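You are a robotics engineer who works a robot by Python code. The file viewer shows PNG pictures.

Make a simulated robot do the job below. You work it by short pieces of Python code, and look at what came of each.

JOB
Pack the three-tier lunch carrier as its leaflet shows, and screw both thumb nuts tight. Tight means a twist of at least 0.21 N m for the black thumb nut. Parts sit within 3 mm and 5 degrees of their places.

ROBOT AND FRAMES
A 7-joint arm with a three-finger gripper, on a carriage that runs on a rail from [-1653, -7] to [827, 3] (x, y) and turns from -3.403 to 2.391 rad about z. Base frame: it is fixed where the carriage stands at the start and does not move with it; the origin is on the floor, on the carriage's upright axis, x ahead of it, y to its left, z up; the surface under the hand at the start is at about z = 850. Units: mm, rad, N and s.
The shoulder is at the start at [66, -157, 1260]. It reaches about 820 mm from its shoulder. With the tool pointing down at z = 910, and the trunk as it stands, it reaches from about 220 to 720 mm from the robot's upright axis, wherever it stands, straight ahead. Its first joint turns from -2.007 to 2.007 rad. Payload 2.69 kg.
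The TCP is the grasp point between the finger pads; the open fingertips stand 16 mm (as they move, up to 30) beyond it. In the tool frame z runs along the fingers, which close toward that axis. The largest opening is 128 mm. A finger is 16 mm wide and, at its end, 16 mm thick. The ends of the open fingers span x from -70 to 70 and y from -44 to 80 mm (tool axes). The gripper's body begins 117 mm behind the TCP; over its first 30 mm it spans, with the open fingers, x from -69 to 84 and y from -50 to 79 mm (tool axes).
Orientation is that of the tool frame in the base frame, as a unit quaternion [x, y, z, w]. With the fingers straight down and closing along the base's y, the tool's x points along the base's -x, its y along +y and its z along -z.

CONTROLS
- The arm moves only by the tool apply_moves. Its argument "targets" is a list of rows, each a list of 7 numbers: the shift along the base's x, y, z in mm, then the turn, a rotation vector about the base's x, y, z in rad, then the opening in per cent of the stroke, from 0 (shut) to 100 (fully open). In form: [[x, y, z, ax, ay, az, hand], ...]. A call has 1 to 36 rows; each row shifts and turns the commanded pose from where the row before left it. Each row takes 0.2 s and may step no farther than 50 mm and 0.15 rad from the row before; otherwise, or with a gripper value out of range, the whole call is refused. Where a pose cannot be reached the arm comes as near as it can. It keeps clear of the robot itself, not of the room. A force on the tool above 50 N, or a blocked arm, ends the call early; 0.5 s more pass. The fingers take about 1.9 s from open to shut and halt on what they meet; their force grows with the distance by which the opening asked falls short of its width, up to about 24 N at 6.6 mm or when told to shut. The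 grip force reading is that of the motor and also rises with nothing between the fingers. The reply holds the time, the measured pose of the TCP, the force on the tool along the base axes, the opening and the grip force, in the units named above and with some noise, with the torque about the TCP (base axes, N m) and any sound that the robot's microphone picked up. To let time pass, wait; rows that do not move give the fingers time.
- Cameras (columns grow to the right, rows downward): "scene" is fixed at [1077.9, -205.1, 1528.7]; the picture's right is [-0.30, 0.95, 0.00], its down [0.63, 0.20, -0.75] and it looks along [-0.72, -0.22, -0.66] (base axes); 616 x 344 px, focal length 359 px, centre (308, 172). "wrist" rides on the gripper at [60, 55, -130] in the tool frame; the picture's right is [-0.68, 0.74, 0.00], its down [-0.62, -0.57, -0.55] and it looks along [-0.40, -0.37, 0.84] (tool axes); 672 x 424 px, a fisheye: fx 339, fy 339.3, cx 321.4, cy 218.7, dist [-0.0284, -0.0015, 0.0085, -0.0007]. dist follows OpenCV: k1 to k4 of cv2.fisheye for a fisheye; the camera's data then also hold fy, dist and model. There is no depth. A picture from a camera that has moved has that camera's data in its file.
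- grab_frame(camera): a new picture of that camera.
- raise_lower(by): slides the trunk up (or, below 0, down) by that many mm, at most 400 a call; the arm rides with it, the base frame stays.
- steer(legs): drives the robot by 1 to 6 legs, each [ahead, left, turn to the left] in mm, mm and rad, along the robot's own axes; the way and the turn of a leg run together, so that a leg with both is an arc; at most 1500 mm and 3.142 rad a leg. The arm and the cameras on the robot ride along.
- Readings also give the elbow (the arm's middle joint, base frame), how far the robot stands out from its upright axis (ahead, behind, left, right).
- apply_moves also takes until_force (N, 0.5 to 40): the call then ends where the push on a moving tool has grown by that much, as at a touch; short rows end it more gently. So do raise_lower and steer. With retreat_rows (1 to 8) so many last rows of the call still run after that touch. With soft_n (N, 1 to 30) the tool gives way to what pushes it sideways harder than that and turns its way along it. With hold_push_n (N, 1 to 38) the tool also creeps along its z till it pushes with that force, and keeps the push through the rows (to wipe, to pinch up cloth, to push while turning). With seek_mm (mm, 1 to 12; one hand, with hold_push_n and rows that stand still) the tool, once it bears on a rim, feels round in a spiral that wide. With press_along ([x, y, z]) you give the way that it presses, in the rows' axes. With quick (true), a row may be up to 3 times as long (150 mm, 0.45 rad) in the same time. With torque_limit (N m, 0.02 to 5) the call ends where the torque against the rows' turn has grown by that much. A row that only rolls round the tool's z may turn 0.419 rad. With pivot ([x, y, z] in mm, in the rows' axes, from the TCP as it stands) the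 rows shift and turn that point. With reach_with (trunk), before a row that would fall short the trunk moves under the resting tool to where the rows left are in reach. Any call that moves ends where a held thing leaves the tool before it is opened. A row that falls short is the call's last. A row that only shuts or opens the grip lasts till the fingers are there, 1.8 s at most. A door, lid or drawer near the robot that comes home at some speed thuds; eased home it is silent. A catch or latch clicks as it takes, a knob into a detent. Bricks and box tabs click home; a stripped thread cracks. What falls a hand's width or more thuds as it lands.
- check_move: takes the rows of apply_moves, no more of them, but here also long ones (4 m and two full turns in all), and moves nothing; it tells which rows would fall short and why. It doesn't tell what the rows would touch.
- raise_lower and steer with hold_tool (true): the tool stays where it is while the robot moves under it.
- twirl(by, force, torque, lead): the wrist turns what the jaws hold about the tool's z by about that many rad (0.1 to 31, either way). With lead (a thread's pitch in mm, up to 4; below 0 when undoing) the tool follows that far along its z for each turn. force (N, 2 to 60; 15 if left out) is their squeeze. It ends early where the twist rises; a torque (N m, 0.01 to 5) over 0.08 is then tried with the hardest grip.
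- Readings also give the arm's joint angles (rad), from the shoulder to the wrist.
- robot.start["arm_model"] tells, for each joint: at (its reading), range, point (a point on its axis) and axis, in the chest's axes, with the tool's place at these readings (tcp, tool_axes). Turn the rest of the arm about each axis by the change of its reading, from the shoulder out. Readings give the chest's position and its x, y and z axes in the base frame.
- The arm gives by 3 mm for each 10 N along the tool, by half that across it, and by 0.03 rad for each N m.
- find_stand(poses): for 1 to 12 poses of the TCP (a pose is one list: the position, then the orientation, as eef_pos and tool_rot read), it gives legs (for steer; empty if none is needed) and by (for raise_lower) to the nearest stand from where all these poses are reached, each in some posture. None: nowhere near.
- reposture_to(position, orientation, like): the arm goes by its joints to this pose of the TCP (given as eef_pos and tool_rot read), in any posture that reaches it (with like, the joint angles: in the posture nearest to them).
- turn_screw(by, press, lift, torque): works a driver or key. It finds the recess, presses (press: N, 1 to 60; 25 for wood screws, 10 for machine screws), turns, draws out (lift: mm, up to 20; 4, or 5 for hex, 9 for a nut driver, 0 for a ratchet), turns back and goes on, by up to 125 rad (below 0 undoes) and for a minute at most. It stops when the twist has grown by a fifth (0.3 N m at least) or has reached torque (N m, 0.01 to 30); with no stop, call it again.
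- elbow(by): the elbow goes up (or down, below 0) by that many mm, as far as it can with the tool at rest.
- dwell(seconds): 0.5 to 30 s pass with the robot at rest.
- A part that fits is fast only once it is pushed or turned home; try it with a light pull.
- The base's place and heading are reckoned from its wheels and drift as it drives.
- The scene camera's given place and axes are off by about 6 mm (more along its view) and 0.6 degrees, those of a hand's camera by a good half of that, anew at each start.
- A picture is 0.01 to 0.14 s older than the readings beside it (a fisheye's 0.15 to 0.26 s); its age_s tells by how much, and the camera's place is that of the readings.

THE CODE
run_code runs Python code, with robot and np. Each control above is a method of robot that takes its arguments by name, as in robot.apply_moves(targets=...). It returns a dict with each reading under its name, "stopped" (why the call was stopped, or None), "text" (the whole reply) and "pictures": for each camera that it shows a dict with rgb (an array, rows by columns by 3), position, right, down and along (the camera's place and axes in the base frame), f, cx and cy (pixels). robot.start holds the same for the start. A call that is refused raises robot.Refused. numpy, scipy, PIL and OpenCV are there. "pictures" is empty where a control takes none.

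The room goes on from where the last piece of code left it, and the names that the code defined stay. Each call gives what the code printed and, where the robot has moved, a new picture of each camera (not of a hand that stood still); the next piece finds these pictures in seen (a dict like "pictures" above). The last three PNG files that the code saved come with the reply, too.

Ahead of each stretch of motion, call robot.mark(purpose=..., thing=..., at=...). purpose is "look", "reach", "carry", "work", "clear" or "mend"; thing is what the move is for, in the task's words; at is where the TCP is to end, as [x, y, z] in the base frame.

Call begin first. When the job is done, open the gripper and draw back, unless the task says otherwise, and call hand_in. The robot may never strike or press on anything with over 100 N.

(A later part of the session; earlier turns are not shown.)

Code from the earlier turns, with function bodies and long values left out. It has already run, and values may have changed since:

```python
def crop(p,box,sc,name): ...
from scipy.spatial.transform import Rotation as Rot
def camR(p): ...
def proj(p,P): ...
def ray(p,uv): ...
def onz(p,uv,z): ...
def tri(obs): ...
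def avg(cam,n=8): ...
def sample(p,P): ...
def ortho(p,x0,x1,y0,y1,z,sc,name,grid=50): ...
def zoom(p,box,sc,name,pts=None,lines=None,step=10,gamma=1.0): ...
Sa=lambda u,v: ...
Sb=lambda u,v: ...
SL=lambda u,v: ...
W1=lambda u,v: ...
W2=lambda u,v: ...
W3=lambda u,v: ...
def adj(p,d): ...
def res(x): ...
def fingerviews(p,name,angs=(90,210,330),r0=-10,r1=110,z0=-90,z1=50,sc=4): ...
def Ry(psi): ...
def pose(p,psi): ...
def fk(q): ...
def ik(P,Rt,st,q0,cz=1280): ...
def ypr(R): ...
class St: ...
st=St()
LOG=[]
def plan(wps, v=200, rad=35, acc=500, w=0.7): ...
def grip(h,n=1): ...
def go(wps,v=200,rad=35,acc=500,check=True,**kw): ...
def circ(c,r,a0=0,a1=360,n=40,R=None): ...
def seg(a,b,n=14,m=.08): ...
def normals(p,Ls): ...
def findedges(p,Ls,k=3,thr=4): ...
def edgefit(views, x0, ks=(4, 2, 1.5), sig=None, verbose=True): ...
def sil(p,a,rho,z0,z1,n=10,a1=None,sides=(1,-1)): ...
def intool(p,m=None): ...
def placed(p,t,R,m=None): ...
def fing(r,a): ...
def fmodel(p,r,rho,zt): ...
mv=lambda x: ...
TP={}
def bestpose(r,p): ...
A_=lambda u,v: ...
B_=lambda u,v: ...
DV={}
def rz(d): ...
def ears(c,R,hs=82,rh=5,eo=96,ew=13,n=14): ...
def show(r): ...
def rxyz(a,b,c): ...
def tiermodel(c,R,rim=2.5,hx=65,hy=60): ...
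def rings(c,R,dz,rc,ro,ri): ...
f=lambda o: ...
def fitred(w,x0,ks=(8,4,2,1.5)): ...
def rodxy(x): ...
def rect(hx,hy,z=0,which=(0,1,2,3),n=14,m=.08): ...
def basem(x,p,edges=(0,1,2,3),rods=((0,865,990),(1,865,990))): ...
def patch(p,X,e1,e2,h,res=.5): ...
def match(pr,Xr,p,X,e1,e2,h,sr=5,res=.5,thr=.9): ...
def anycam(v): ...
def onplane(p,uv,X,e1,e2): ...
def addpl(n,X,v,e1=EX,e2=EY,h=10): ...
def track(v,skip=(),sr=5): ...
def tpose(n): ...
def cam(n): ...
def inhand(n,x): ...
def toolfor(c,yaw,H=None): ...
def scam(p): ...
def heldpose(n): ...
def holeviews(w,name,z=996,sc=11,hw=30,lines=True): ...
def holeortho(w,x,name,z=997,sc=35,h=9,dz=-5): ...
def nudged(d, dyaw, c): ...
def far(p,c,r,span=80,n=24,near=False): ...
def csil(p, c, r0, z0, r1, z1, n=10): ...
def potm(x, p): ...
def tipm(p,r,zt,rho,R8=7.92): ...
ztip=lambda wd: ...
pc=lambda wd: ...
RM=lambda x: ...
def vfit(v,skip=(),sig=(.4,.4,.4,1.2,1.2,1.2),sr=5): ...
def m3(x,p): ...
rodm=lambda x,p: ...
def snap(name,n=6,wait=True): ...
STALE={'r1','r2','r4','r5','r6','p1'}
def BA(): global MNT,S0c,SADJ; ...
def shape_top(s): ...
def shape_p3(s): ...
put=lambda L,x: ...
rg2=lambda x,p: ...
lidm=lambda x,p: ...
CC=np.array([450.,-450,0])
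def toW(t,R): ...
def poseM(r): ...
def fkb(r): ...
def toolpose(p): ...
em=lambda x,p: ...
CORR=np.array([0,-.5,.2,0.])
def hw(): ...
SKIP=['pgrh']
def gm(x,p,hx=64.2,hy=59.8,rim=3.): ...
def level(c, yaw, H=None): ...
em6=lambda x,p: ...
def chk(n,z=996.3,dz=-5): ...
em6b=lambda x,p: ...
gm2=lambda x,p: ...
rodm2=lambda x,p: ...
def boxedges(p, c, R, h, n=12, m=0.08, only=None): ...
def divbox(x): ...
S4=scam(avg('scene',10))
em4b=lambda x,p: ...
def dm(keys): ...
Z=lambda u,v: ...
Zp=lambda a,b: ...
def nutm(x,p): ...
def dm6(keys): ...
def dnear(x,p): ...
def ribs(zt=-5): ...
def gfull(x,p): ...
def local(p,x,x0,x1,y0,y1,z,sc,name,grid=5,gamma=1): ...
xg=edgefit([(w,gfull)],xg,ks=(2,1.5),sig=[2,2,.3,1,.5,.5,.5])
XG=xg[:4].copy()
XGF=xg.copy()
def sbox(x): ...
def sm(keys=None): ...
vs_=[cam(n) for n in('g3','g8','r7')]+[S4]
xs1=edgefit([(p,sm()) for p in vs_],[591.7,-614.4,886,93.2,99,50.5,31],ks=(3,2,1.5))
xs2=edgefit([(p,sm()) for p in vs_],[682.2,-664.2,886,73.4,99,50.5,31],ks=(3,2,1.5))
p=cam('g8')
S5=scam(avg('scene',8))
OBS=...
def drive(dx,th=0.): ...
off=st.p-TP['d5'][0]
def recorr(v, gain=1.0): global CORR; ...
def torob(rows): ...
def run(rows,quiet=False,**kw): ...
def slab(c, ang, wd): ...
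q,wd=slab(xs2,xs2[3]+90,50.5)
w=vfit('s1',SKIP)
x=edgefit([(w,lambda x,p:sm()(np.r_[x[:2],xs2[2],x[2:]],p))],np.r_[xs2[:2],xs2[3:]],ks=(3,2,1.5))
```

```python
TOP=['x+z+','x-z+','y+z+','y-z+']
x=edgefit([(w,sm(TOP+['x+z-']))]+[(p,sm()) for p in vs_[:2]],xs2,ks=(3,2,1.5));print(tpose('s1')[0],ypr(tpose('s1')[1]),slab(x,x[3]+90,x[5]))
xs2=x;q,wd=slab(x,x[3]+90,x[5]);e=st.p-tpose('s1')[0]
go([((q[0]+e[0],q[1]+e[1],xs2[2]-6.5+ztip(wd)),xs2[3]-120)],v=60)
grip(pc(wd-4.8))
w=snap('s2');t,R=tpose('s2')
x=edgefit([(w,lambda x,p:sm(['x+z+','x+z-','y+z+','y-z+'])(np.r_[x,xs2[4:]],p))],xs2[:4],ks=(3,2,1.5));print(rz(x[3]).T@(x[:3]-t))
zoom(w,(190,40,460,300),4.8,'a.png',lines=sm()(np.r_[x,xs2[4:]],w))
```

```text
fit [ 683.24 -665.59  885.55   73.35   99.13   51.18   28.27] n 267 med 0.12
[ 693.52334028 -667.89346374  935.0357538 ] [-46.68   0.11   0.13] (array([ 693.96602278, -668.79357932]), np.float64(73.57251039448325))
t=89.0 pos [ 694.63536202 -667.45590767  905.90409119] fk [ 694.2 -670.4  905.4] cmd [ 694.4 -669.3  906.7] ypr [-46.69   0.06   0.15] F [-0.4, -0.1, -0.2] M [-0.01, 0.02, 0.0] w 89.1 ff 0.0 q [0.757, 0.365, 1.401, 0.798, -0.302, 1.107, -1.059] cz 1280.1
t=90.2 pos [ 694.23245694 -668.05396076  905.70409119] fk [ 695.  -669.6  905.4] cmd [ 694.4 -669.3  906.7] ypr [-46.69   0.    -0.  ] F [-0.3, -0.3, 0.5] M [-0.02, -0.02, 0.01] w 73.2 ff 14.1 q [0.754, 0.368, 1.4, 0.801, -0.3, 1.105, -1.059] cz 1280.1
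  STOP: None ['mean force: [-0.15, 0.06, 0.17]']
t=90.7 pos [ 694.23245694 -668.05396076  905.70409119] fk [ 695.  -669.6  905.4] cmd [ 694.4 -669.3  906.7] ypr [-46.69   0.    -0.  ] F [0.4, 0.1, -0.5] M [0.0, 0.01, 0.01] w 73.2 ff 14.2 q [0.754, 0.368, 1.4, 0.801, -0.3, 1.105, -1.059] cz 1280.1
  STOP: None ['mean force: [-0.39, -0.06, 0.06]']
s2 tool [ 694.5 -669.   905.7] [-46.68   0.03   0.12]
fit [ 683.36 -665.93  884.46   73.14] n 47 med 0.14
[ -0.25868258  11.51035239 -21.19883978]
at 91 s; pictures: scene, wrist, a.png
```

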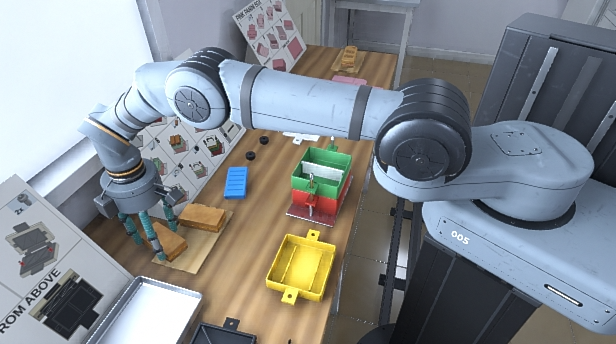

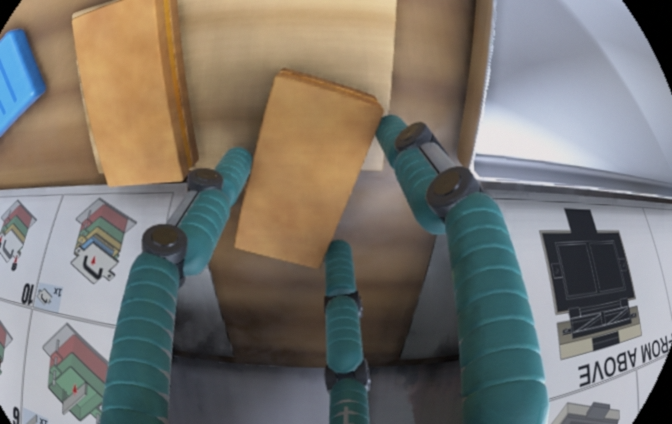

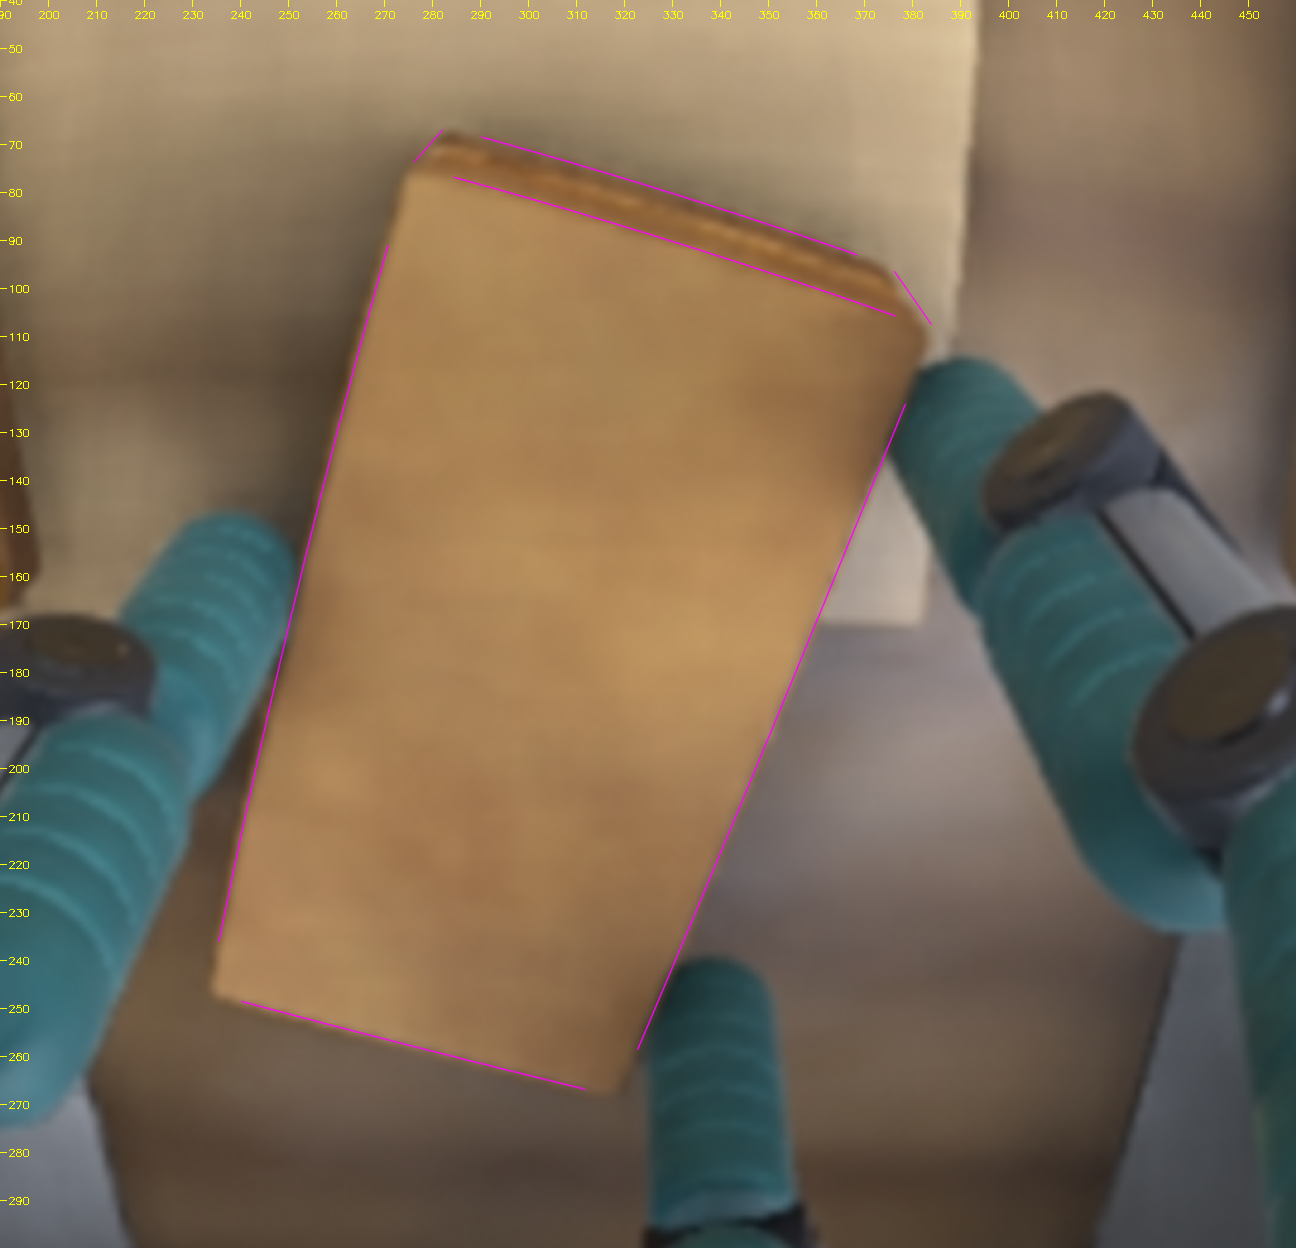

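```python
def poseM(r):
    t,R=toW(np.array(r['eef_pos'],float),Rot.from_quat(r['tool_rot']).as_matrix());return np.round(t,1),R
HELD=inhand('s2',np.r_[x[:2],885,0,0,x[3]]);SD=xs2[4:].copy()
c=XG[:2]+32.2*rz(XG[3])[:2,0];t,R=level(np.r_[c,987],XG[3]+90);print(t,ypr(R))
robot.mark(purpose='carry',thing='first sandwich',at=[t[0],t[1],982])
go([((694,-668,950),),((455,-480,1017),-35),((t[0]-14,t[1]-45,1017),R),((t[0],t[1],1017),R),(t,R)],v=170,rad=35,acc=400)
w=snap('s3');w=vfit('s3',SKIP,sig=(2,2,.7,1.2,1.2,4))
zoom(w,(100,0,490,330),3.7,'a.png',lines=gfull(XGF,w)+sm()(np.r_[heldpose('s3')[[0,1,2,5]],SD],w))
```

```text
[ 455.60580832 -365.53820844 1007.66918185] [-33.29   0.    -0.  ]
t=94.3 pos [ 454.  -364.6 1006.1] fk [ 456.1 -365.8 1005.1] cmd [ 455.6 -365.5 1007.7] ypr [-33.52  -0.14   0.08] F [-0.3, -0.4, -1.2] M [0.03, -0.05, 0.01] w 73.2 ff 13.4 q [0.656, 1.37, 0.653, 2.096, -0.113, 0.454, -2.012] cz 1280.2
t=94.8 pos [ 453.9 -364.7 1006.6] fk [ 455.9 -365.9 1005.8] cmd [ 455.6 -365.5 1007.7] ypr [-33.52  -0.11  -0.03] F [-0.2, -0.5, -0.6] M [0.0, 0.0, 0.01] w 73.2 ff 13.7 q [0.656, 1.37, 0.651, 2.096, -0.113, 0.454, -2.012] cz 1280.2
  STOP: None ['mean force: [-0.27, 0.11, -0.4]']
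s3 tool [ 455.1 -365.3 1006.4] [-33.51  -0.    -0.09]
s3 15 landmarks ['L0', 'L1', 'L3', 'L4', 'L8', 'L15', 'plidh+', 'plid--', 'plid+-', 'plid++', 'pyeh-', 'pnut1', 'B++', 'Ktab', 'pyeh+'] dv [-0.78  0.57  0.42 -0.84  0.75  5.41] rms 0.13
at 95 s; pictures: scene, wrist, a.png
```

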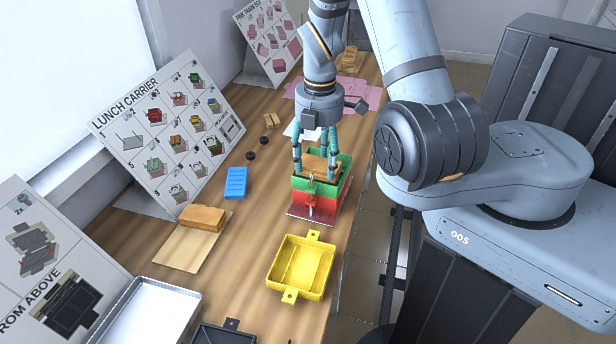

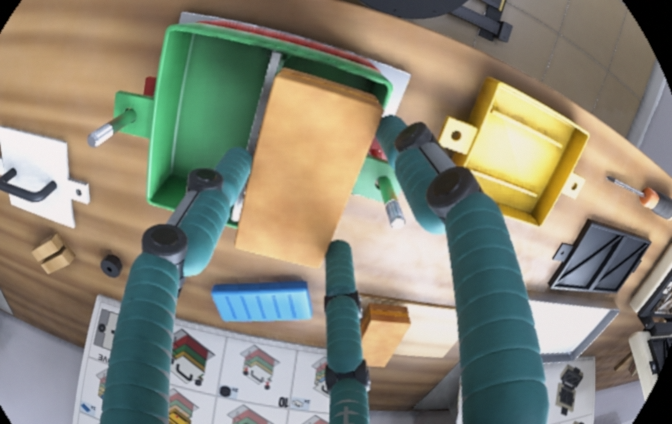

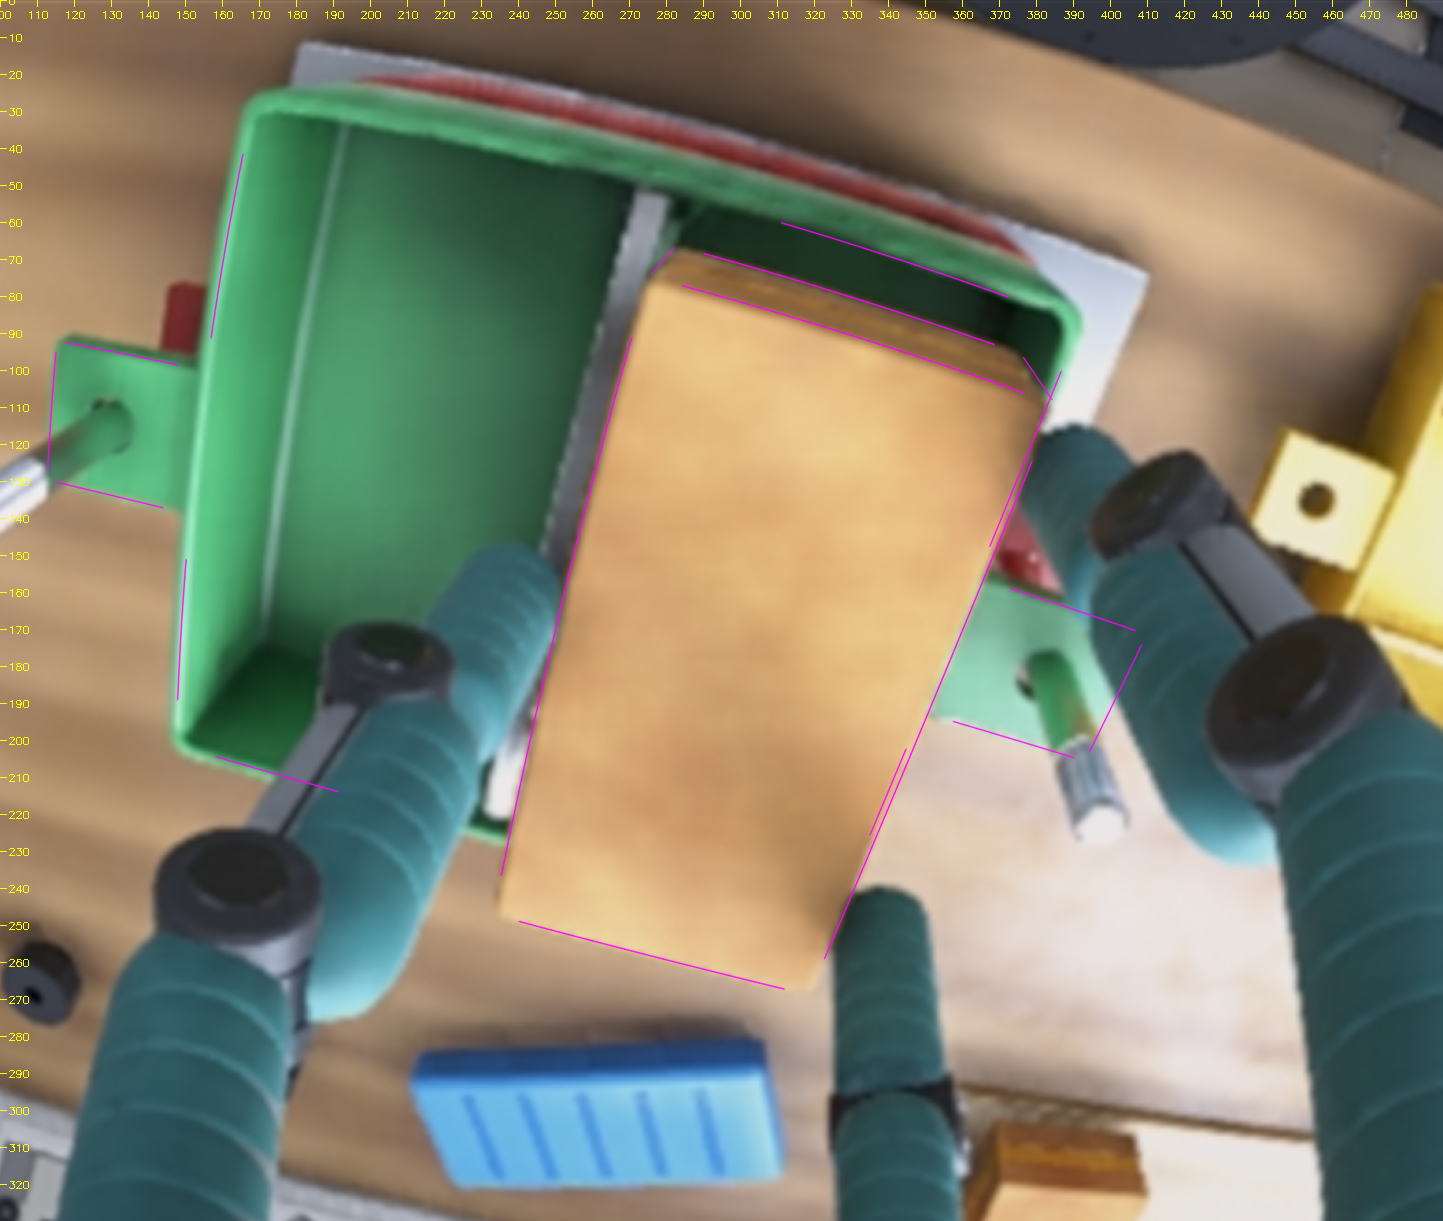

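```python
recorr('s3',.8)
e=t-tpose('s3')[0];print(e);h=st.h
run([[e[0]*.6,e[1]*.6,-4,0,0,0,h],[e[0]*.4,e[1]*.4,-5,0,0,0,h]]+[[0,0,-5,0,0,0,h]]*2+[[0,0,-3,0,0,0,h],[0,0,-2,0,0,0,h],[0,0,-1.5,0,0,0,h]],until_force=3)
w=snap('s4');w=vfit('s4',SKIP,sig=(1,1,.7,1.2,1.2,2))
x=edgefit([(w,lambda x,p:sm(['x+z+','x-z+','y+z+','y-z+'])(np.r_[x,SD],p))],heldpose('s4')[[0,1,2,5]],ks=(2,1.5),sig=[2,2,.1,1]);print(rz(XG[3]).T@(x[:3]-XG[:3]))
```

```text
CORR [ 1.03  0.47  0.54 -0.03]
[ 1.25009356 -0.82233001  0.8543748 ]
t=96.8 pos [ 455.7 -365.   984.8] fk [ 456.3 -366.   983.9] cmd [ 456.2 -365.9  984.3] ypr [-33.27  -0.11  -0.03] F [-0.2, -0.4, 0.7] M [0.07, -0.04, -0.02] w 73.2 ff 13.6 q [0.646, 1.377, 0.723, 2.086, -0.096, 0.384, -1.988] cz 1280.1
  STOP: stopped in row 7: the force on the tool changed by as much as was asked; the commanded pose now lies on the row's line, as far along as the tool got ["stopped in row 7: the force on the tool changed by as much as was asked; the commanded pose now lies on the row's line, as far along as the tool got"]
t=97.3 pos [ 455.7 -365.   984.8] fk [ 456.3 -366.1  984. ] cmd [ 456.2 -365.9  984.3] ypr [-33.27  -0.11  -0.03] F [-0.3, -1.1, 1.3] M [0.01, -0.04, -0.02] w 73.2 ff 13.8 q [0.646, 1.377, 0.723, 2.086, -0.096, 0.384, -1.988] cz 1280.2
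  STOP: None ['mean force: [-0.05, -0.19, 0.56]']
s4 tool [ 456.  -365.9  984.3] [-33.3   -0.02  -0.04]
s4 13 landmarks ['L0', 'L1', 'L3', 'L4', 'L15', 'plidh+', 'plid+-', 'plid++', 'pyeh-', 'pnut1', 'B++', 'Ktab', 'pyeh+'] dv [-0.83 -0.04  0.45 -0.5   0.35  1.74] rms 0.19
fit [ 443.78 -365.69  964.32   86.8 ] n 52 med 0.15
[31.89551006 -0.5754376  12.85039169]
at 97 s; pictures: scene, wrist
```

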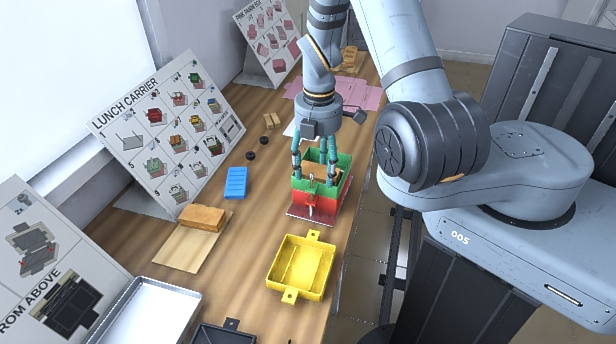

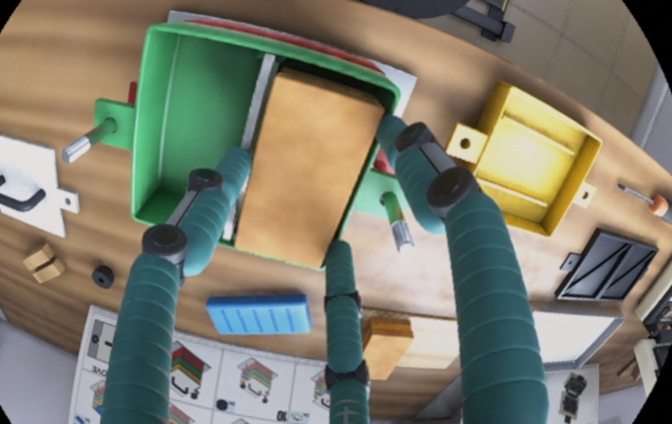

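```python
robot.mark(purpose='clear',thing='first sandwich',at=[445,-400,1015])
grip(pc(80))
w=snap('s5');w=vfit('s5',SKIP,sig=(1,1,.7,1.2,1.2,2))
local(w,XG,-70,75,-66,66,-5.5,8,'a.png',10)
x=edgefit([(w,lambda x,p:sm(['x+z+','x-z+','y+z+','y-z+'])(np.r_[x,SD],p))],np.r_[x[:2],946,x[3]],ks=(5,3,2,1.5),sig=[4,4,1,3]);print(rz(XG[3]).T@(x[:3]-XG[:3]),x[3]-90-XG[3])
```

```text
t=98.0 pos [ 455.7 -364.9  984.8] fk [ 457.  -366.1  984. ] cmd [ 456.2 -365.9  984.3] ypr [-33.27  -0.14   0.08] F [0.5, -0.1, -0.8] M [0.03, 0.02, -0.01] w 80.6 ff 0.1 q [0.646, 1.375, 0.723, 2.086, -0.098, 0.386, -1.988] cz 1280.2
  STOP: None ['mean force: [-0.36, 0.0, -0.01]']
t=98.5 pos [ 455.8 -365.   984.8] fk [ 456.3 -366.1  984. ] cmd [ 456.2 -365.9  984.3] ypr [-33.27  -0.11  -0.03] F [-0.6, -0.7, 0.0] M [-0.03, -0.02, 0.0] w 80.6 ff 0.1 q [0.646, 1.377, 0.723, 2.086, -0.096, 0.384, -1.988] cz 1280.2
  STOP: None ['mean force: [0.51, 0.01, -0.22]']
s5 tool [ 456.1 -365.9  984.3] [-33.3   -0.02  -0.04]
s5 13 landmarks ['L0', 'L1', 'L3', 'L4', 'L15', 'plidh+', 'plid+-', 'plid++', 'pyeh-', 'pnut1', 'B++', 'Ktab', 'pyeh+'] dv [-0.85 -0.14  0.44 -0.6   0.36  1.89] rms 0.19
fit [ 443.46 -365.3   945.91   87.02] n 52 med 0.09
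[31.54952804 -0.2029702  -5.56473448] 0.48883300357231096
at 98 s; pictures: scene, wrist, a.png
```

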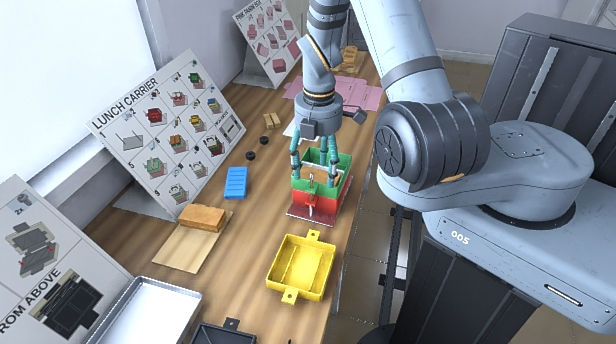

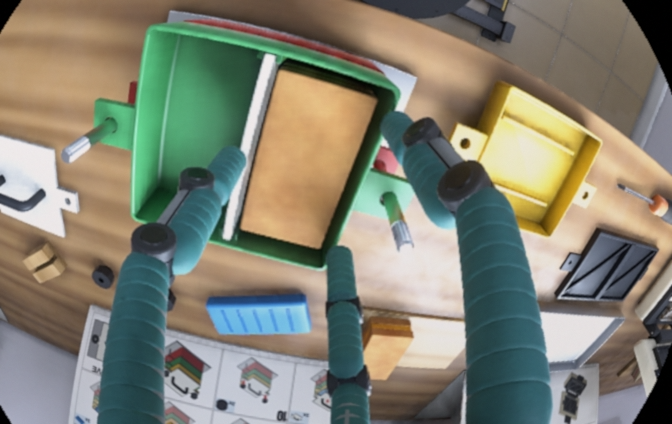

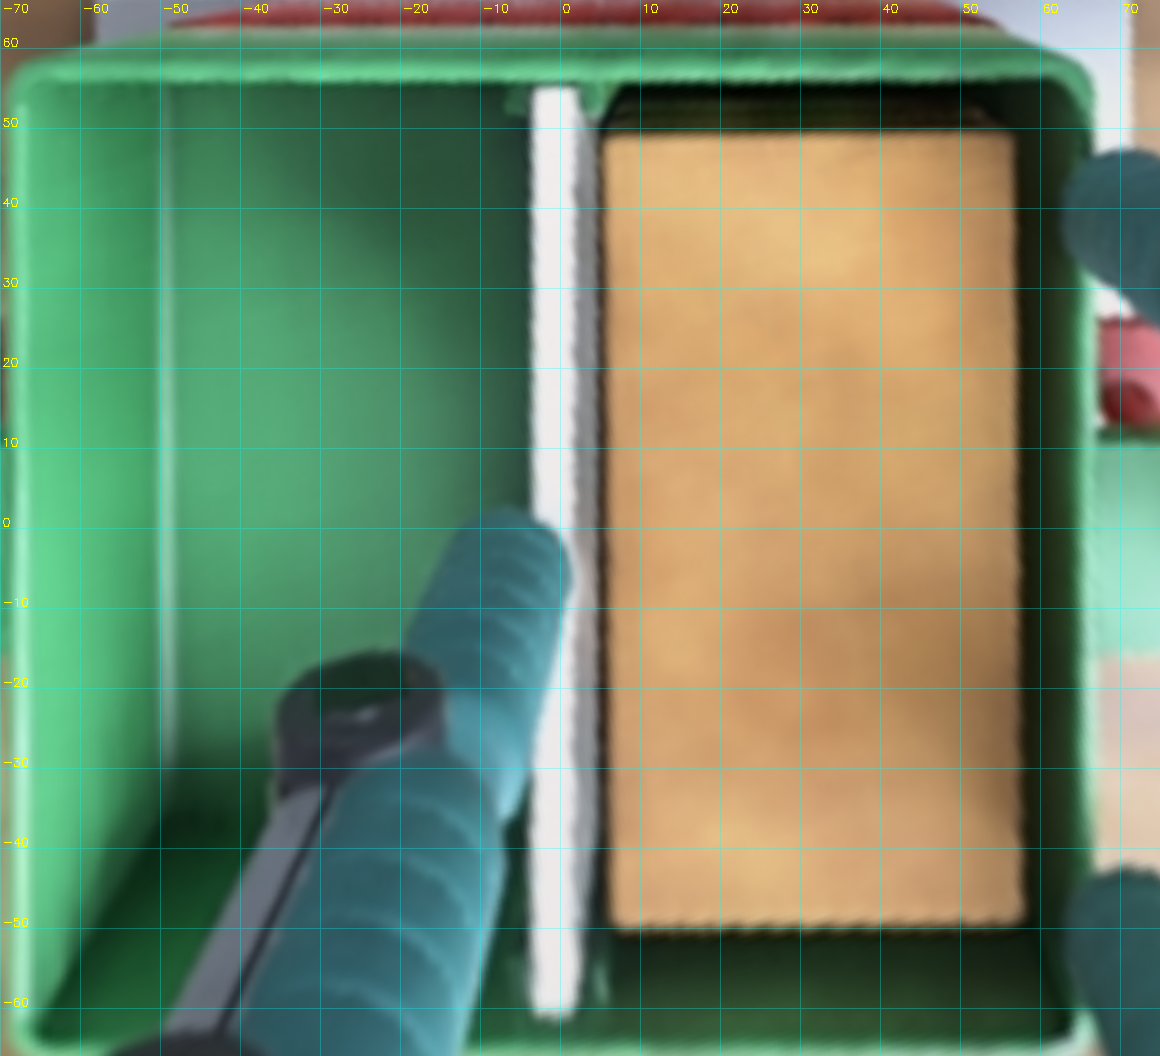

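```python
recorr('s5',.5)
q,wd=slab(xs1,xs1[3]-90,51.1)
robot.mark(purpose='reach',thing='second sandwich',at=[q[0],q[1],907])
go([((450,-366,1035),),((480,-450,1030),-50,pc(wd+16)),((q[0]-8,q[1]+18,970),-84),((q[0],q[1],935),xs1[3]-180)],v=180,rad=25)
w=snap('t1');w=vfit('t1',SKIP,sig=(1,1,.7,1.2,1.2,2))
x=edgefit([(w,lambda x,p:sm(TOP)(np.r_[x,SD],p))],xs1[:4],ks=(3,2,1.5),sig=[2,2,.1,1]);print(tpose('t1')[0],ypr(tpose('t1')[1]),slab(x,x[3]-90,51.1))
zoom(w,(170,40,460,300),4.8,'a.png',lines=sm()(np.r_[x,SD],w))
```

```text
CORR [0.68 0.39 0.76 0.02]
t=101.3 pos [ 581.3 -613.3  936.2] fk [ 581.4 -615.6  934.6] cmd [ 581.7 -615.1  935. ] ypr [-86.57   0.25   0.24] F [-0.7, -0.1, -0.6] M [0.04, 0.0, -0.01] w 89.3 ff 0.0 q [0.667, 0.726, 1.187, 1.176, -0.248, 0.909, -0.565] cz 1280.2
t=101.8 pos [ 581.4 -613.2  936.3] fk [ 582.1 -615.7  935.7] cmd [ 581.7 -615.1  935. ] ypr [-86.49   0.16  -0.01] F [0.1, -0.1, -0.5] M [0.0, 0.0, 0.03] w 89.3 ff 0.0 q [0.663, 0.731, 1.183, 1.18, -0.244, 0.906, -0.567] cz 1280.2
  STOP: None ['mean force: [-0.31, 0.29, -0.02]']
t1 tool [ 581.6 -614.5  935.9] [-86.51   0.22  -0.01]
t1 14 landmarks ['L0', 'L1', 'L2', 'L3', 'L4', 'L16', 'P1', 'P2', 'P4', 'plidh+', 'plid--', 'plid+-', 'pnut1', 'Dbd1'] dv [-0.85  0.11 -0.01 -0.17 -0.28  1.8 ] rms 0.3
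fit [ 593.4  -613.98  885.65   93.35] n 52 med 0.11
[ 580.78120149 -614.39643939  935.87368871] [-86.41   0.2   -0.02] (array([ 582.23972009, -614.63596508]), 73.46666666666665)
at 102 s; pictures: scene, wrist, a.png
```

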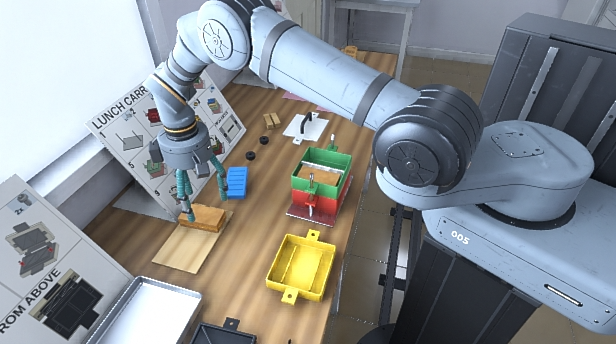

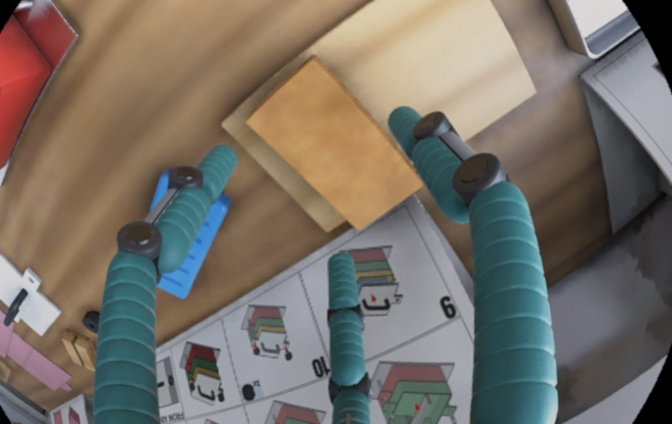

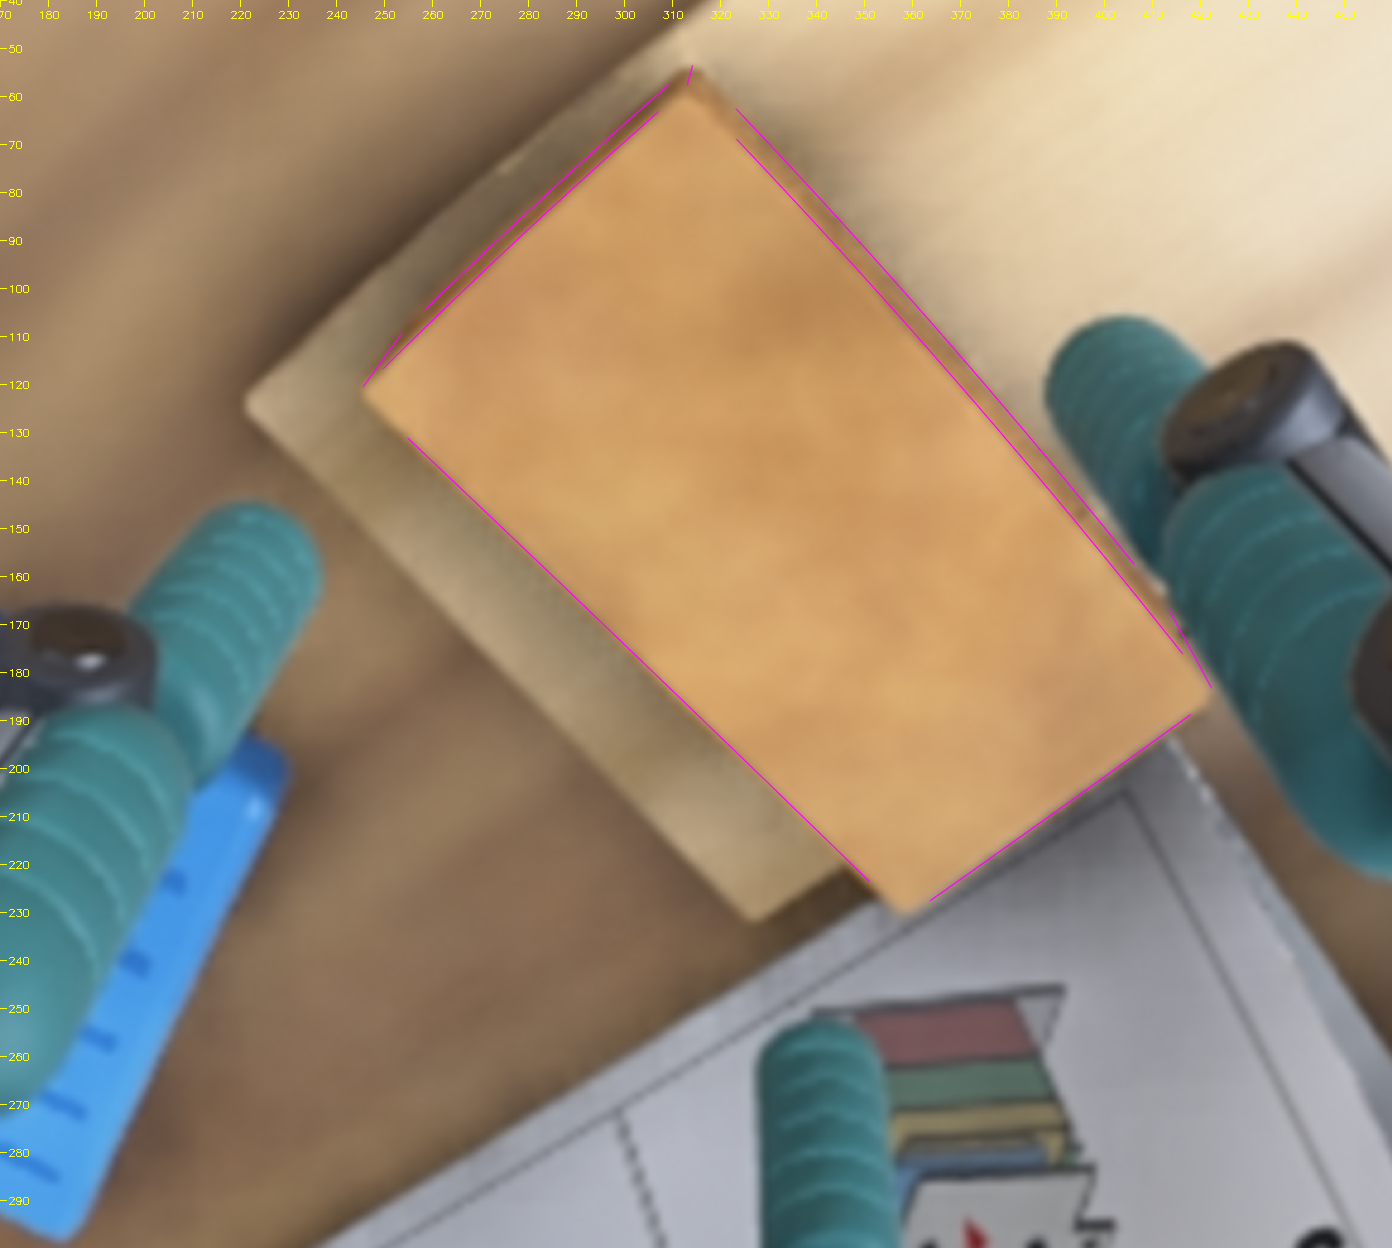

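```python
q,wd=slab(x,x[3]-90,51.1);e=st.p-tpose('t1')[0]
go([((q[0]+e[0],q[1]+e[1],906.6),x[3]-180.1)],v=60)
grip(pc(wd-4.8))
w=snap('t2');t,R=tpose('t2')
x=edgefit([(w,lambda x,p:sm(['x+z+','x-z+','y+z+'])(np.r_[x,SD],p))],x,ks=(3,2,1.5),sig=[2,2,.1,1]);print(rz(x[3]).T@(x[:3]-t))
assert 8<st.r['finger_force']<20
HELD=inhand('t2',np.r_[x[:3],0,0,x[3]])
c=XG[:2]-32*rz(XG[3])[:2,0];t,R=level(np.r_[c,987],XG[3]+90);print(t,ypr(R))
robot.mark(purpose='carry',thing='second sandwich',at=[t[0],t[1],984.5])
go([((st.p[0],st.p[1],950),),((392,-480,1017),-92),((t[0]+10,t[1]-45,1017),R),((t[0],t[1],1017),R),(t,R)],v=170,rad=35,acc=400)
w=snap('t3');w=vfit('t3',SKIP,sig=(1,1,.7,1.2,1.2,2))
x=edgefit([(w,lambda x,p:sm(['x+z+','x-z+','y+z+'])(np.r_[x,SD],p))],heldpose('t3')[[0,1,2,5]],ks=(3,2,1.5),sig=[2,2,.1,1]);print(rz(XG[3]).T@(x[:3]-XG[:3]),x[3]-90-XG[3])
zoom(w,(170,0,560,330),3.7,'a.png',lines=gfull(XGF,w)+sm()(np.r_[x,SD],w))
```

```text
t=102.7 pos [ 582.8 -615.1  908.2] fk [ 582.6 -615.6  906.5] cmd [ 583.1 -615.3  906.6] ypr [-86.49   0.16  -0.01] F [-0.1, 0.6, 0.5] M [-0.02, 0.03, -0.01] w 89.3 ff 0.0 q [0.674, 0.716, 1.26, 1.143, -0.232, 0.862, -0.55] cz 1280.2
t=103.8 pos [ 582.9 -615.1  908.4] fk [ 583.8 -616.   906.9] cmd [ 583.1 -615.3  906.6] ypr [-86.98   0.25   0.07] F [0.7, -0.7, 0.0] M [-0.02, -0.01, 0.01] w 74.4 ff 14.3 q [0.672, 0.716, 1.26, 1.141, -0.232, 0.864, -0.541] cz 1280.2
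  STOP: None ['mean force: [0.11, -0.02, 0.01]']
t=104.3 pos [ 582.9 -615.1  908.4] fk [ 583.8 -616.   906.9] cmd [ 583.1 -615.3  906.6] ypr [-86.98   0.25   0.07] F [-1.1, -0.3, -0.3] M [0.02, -0.01, -0.01] w 74.4 ff 14.4 q [0.672, 0.716, 1.26, 1.141, -0.232, 0.864, -0.541] cz 1280.2
  STOP: None ['mean force: [0.19, 0.2, 0.15]']
t2 tool [ 583.2 -615.6  907.7] [-86.97   0.23   0.09]
fit [ 594.74 -614.7   885.7    93.05] n 38 med 0.1
[  0.27149744 -11.52862037 -21.95435679]
[ 368.43170962 -360.78660589 1008.90909692] [-93.49   0.    -0.  ]
t=107.5 pos [ 367.8 -360.6 1008.8] fk [ 368.  -361.5 1007.8] cmd [ 368.4 -360.8 1008.9] ypr [-93.3   -0.25   0.24] F [0.1, 0.2, -0.9] M [0.02, 0.0, -0.01] w 74.4 ff 14.0 q [0.754, 1.412, 0.761, 1.803, -0.175, 0.675, -1.161] cz 1279.6
t=108.0 pos [ 367.7 -360.8 1009. ] fk [ 368.4 -361.9 1007.9] cmd [ 368.4 -360.8 1008.9] ypr [-93.3   -0.08   0.08] F [-0.5, -0.2, -0.6] M [-0.02, 0.01, 0.0] w 74.4 ff 13.9 q [0.754, 1.41, 0.761, 1.803, -0.175, 0.675, -1.159] cz 1279.6
  STOP: None ['mean force: [-0.1, -0.59, -0.18]']
t3 tool [ 367.6 -361.3 1008.4] [-93.25  -0.12   0.1 ]
t3 25 landmarks ['L3', 'L4', 'L5', 'L6', 'L7', 'L8', 'L9', 'L10', 'L15', 'P0', 'P1', 'P2', 'P3', 'P4', 'P7', 'plidh-', 'plidh+', 'plid-+', 'plid--', 'plid+-', 'plid++', 'pnut1', 'pnut2', 'Dbd1', 'Dbd2'] dv [-1.39  0.24 -0.14 -0.51 -1.22 -0.82] rms 0.35
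fit [ 378.18 -361.67  986.32   86.81] n 38 med 0.12
[-33.83289761  -0.52357664  34.84768061] 0.27393795884785366
at 108 s; pictures: scene, wrist, a.png
```

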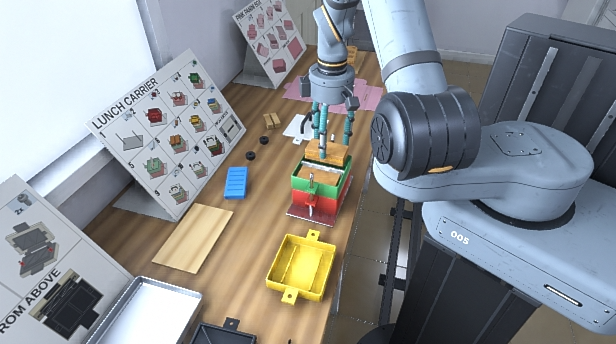

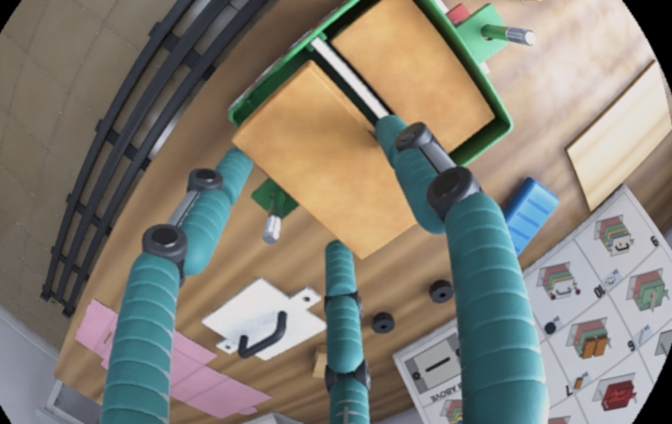

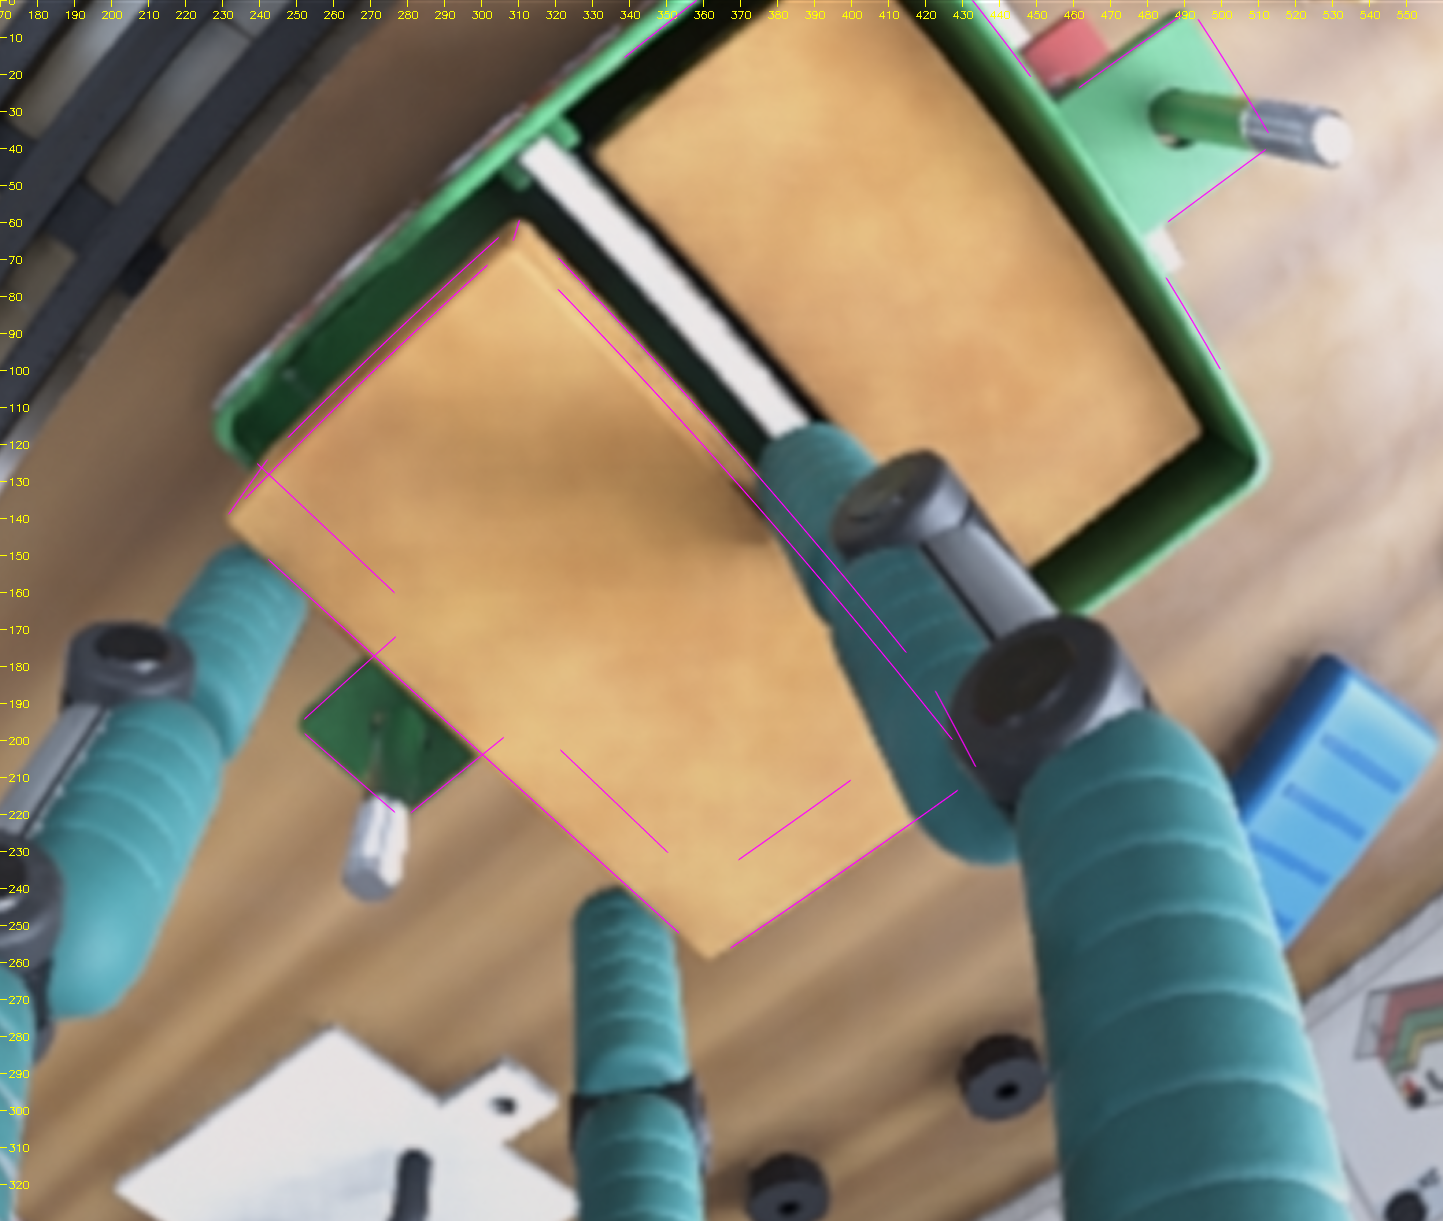

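```python
h=st.h
run([[.9,.2,-4,0,0,0,h],[.5,.2,-5,0,0,0,h]]+[[0,0,-5,0,0,0,h]]*2+[[0,0,-3,0,0,0,h],[0,0,-2,0,0,0,h]],until_force=3)
w=snap('t4');w=vfit('t4',SKIP,sig=(1,1,.7,1.2,1.2,2))
xg=edgefit([(w,lambda x,p:[gfull(np.r_[x,XGF[4:]],p)[i] for i in(0,1,2,3,5,8)]+put([seg((30,-59.3,1.2),(58,-59.3,1.2)),seg((-56,57,1.2),(-12,57,1.2))],x))],XG,ks=(2,1.5),sig=[2,2,.3,1])
x=edgefit([(w,lambda x,p:sm(['x+z+','x-z+','y+z+'])(np.r_[x,SD],p))],heldpose('t4')[[0,1,2,5]],ks=(3,2,1.5),sig=[2,2,.1,1]);print(rz(xg[3]).T@(x[:3]-xg[:3]),x[3]-90-xg[3])
d=rz(xg[3]).T@(x[:3]-xg[:3])
if abs(d[0]+32)<1.1 and abs(d[1])<1.1:
    robot.mark(purpose='clear',thing='second sandwich',at=[380,-362,1035])
    grip(pc(81))
    w=snap('t5');w=vfit('t5',SKIP,sig=(1,1,.7,1.2,1.2,2))
    local(w,xg,-70,75,-66,66,-5.5,8,'a.png',10)
    x=edgefit([(w,lambda x,p:sm(['x+z+','x-z+','y+z+'])(np.r_[x,SD],p))],np.r_[x[:2],946,x[3]],ks=(4,2,1.5),sig=[4,4,.3,3]);print(rz(xg[3]).T@(x[:3]-xg[:3]),x[3]-90-xg[3])
```

```text
t=110.0 pos [ 369.5 -361.1  984. ] fk [ 368.9 -361.6  984.6] cmd [ 369.8 -360.4  984.9] ypr [-93.3   -0.08   0.08] F [-0.1, -0.6, -0.3] M [-0.05, 0.02, -0.02] w 74.4 ff 14.1 q [0.744, 1.421, 0.824, 1.799, -0.155, 0.604, -1.14] cz 1279.6
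  STOP: stopped in row 6: the force on the tool changed by as much as was asked; the commanded pose now lies on the row's line, as far along as the tool got ["stopped in row 6: the force on the tool changed by as much as was asked; the commanded pose now lies on the row's line, as far along as the tool got"]
t=110.5 pos [ 369.5 -361.1  984. ] fk [ 368.8 -361.3  984.6] cmd [ 369.8 -360.4  984.9] ypr [-93.3   -0.08   0.08] F [-0.3, -0.3, -1.2] M [0.0, 0.02, 0.01] w 74.4 ff 14.2 q [0.744, 1.422, 0.824, 1.799, -0.154, 0.604, -1.14] cz 1279.6
  STOP: None ['mean force: [0.24, -0.18, -0.03]']
t4 tool [ 369.3 -361.4  984.5] [-93.29  -0.13   0.09]
t4 22 landmarks ['L3', 'L4', 'L5', 'L6', 'L7', 'L8', 'L10', 'L15', 'P0', 'P1', 'P2', 'P7', 'plidh-', 'plidh+', 'plid-+', 'plid--', 'plid+-', 'plid++', 'pnut1', 'pnut2', 'Dbd1', 'Dbd2'] dv [-1.69  0.54 -0.03 -0.68 -0.88  0.76] rms 0.43
fit [ 411.12 -363.17  951.11   -3.45] n 101 med 0.12
fit [ 379.42 -361.22  962.92   86.48] n 38 med 0.12
[-31.75857155   0.04005993  11.80064047] -0.0762668806903819
t=111.5 pos [ 369.5 -361.1  984. ] fk [ 368.7 -361.2  984.6] cmd [ 369.8 -360.4  984.9] ypr [-93.3   -0.08   0.08] F [-0.5, 0.1, 0.4] M [-0.04, 0.02, -0.04] w 81.0 ff 0.1 q [0.744, 1.422, 0.824, 1.799, -0.155, 0.604, -1.14] cz 1279.6
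  STOP: None ['mean force: [0.07, -0.02, -0.04]']
t=112.1 pos [ 369.4 -361.1  984. ] fk [ 368.9 -361.6  984.6] cmd [ 369.8 -360.4  984.9] ypr [-93.3   -0.08   0.08] F [-0.7, 0.2, 0.9] M [0.01, -0.01, 0.02] w 81.0 ff 0.0 q [0.744, 1.421, 0.824, 1.799, -0.155, 0.604, -1.14] cz 1279.6
  STOP: None ['mean force: [0.17, 0.11, -0.01]']
t5 tool [ 369.3 -361.5  984.5] [-93.25  -0.13   0.1 ]
t5 21 landmarks ['L3', 'L4', 'L5', 'L6', 'L7', 'L8', 'L10', 'L15', 'P0', 'P1', 'P2', 'P7', 'plidh-', 'plidh+', 'plid-+', 'plid--', 'plid++', 'pnut1', 'pnut2', 'Dbd1', 'Dbd2'] dv [-1.66  0.59 -0.02 -0.73 -0.96  0.08] rms 0.43
fit [ 379.99 -361.07  945.91   86.61] n 39 med 0.09
[-31.19446354   0.22769402  -5.20273334] 0.05575414969236325
at 112 s; pictures: scene, wrist, a.png
```

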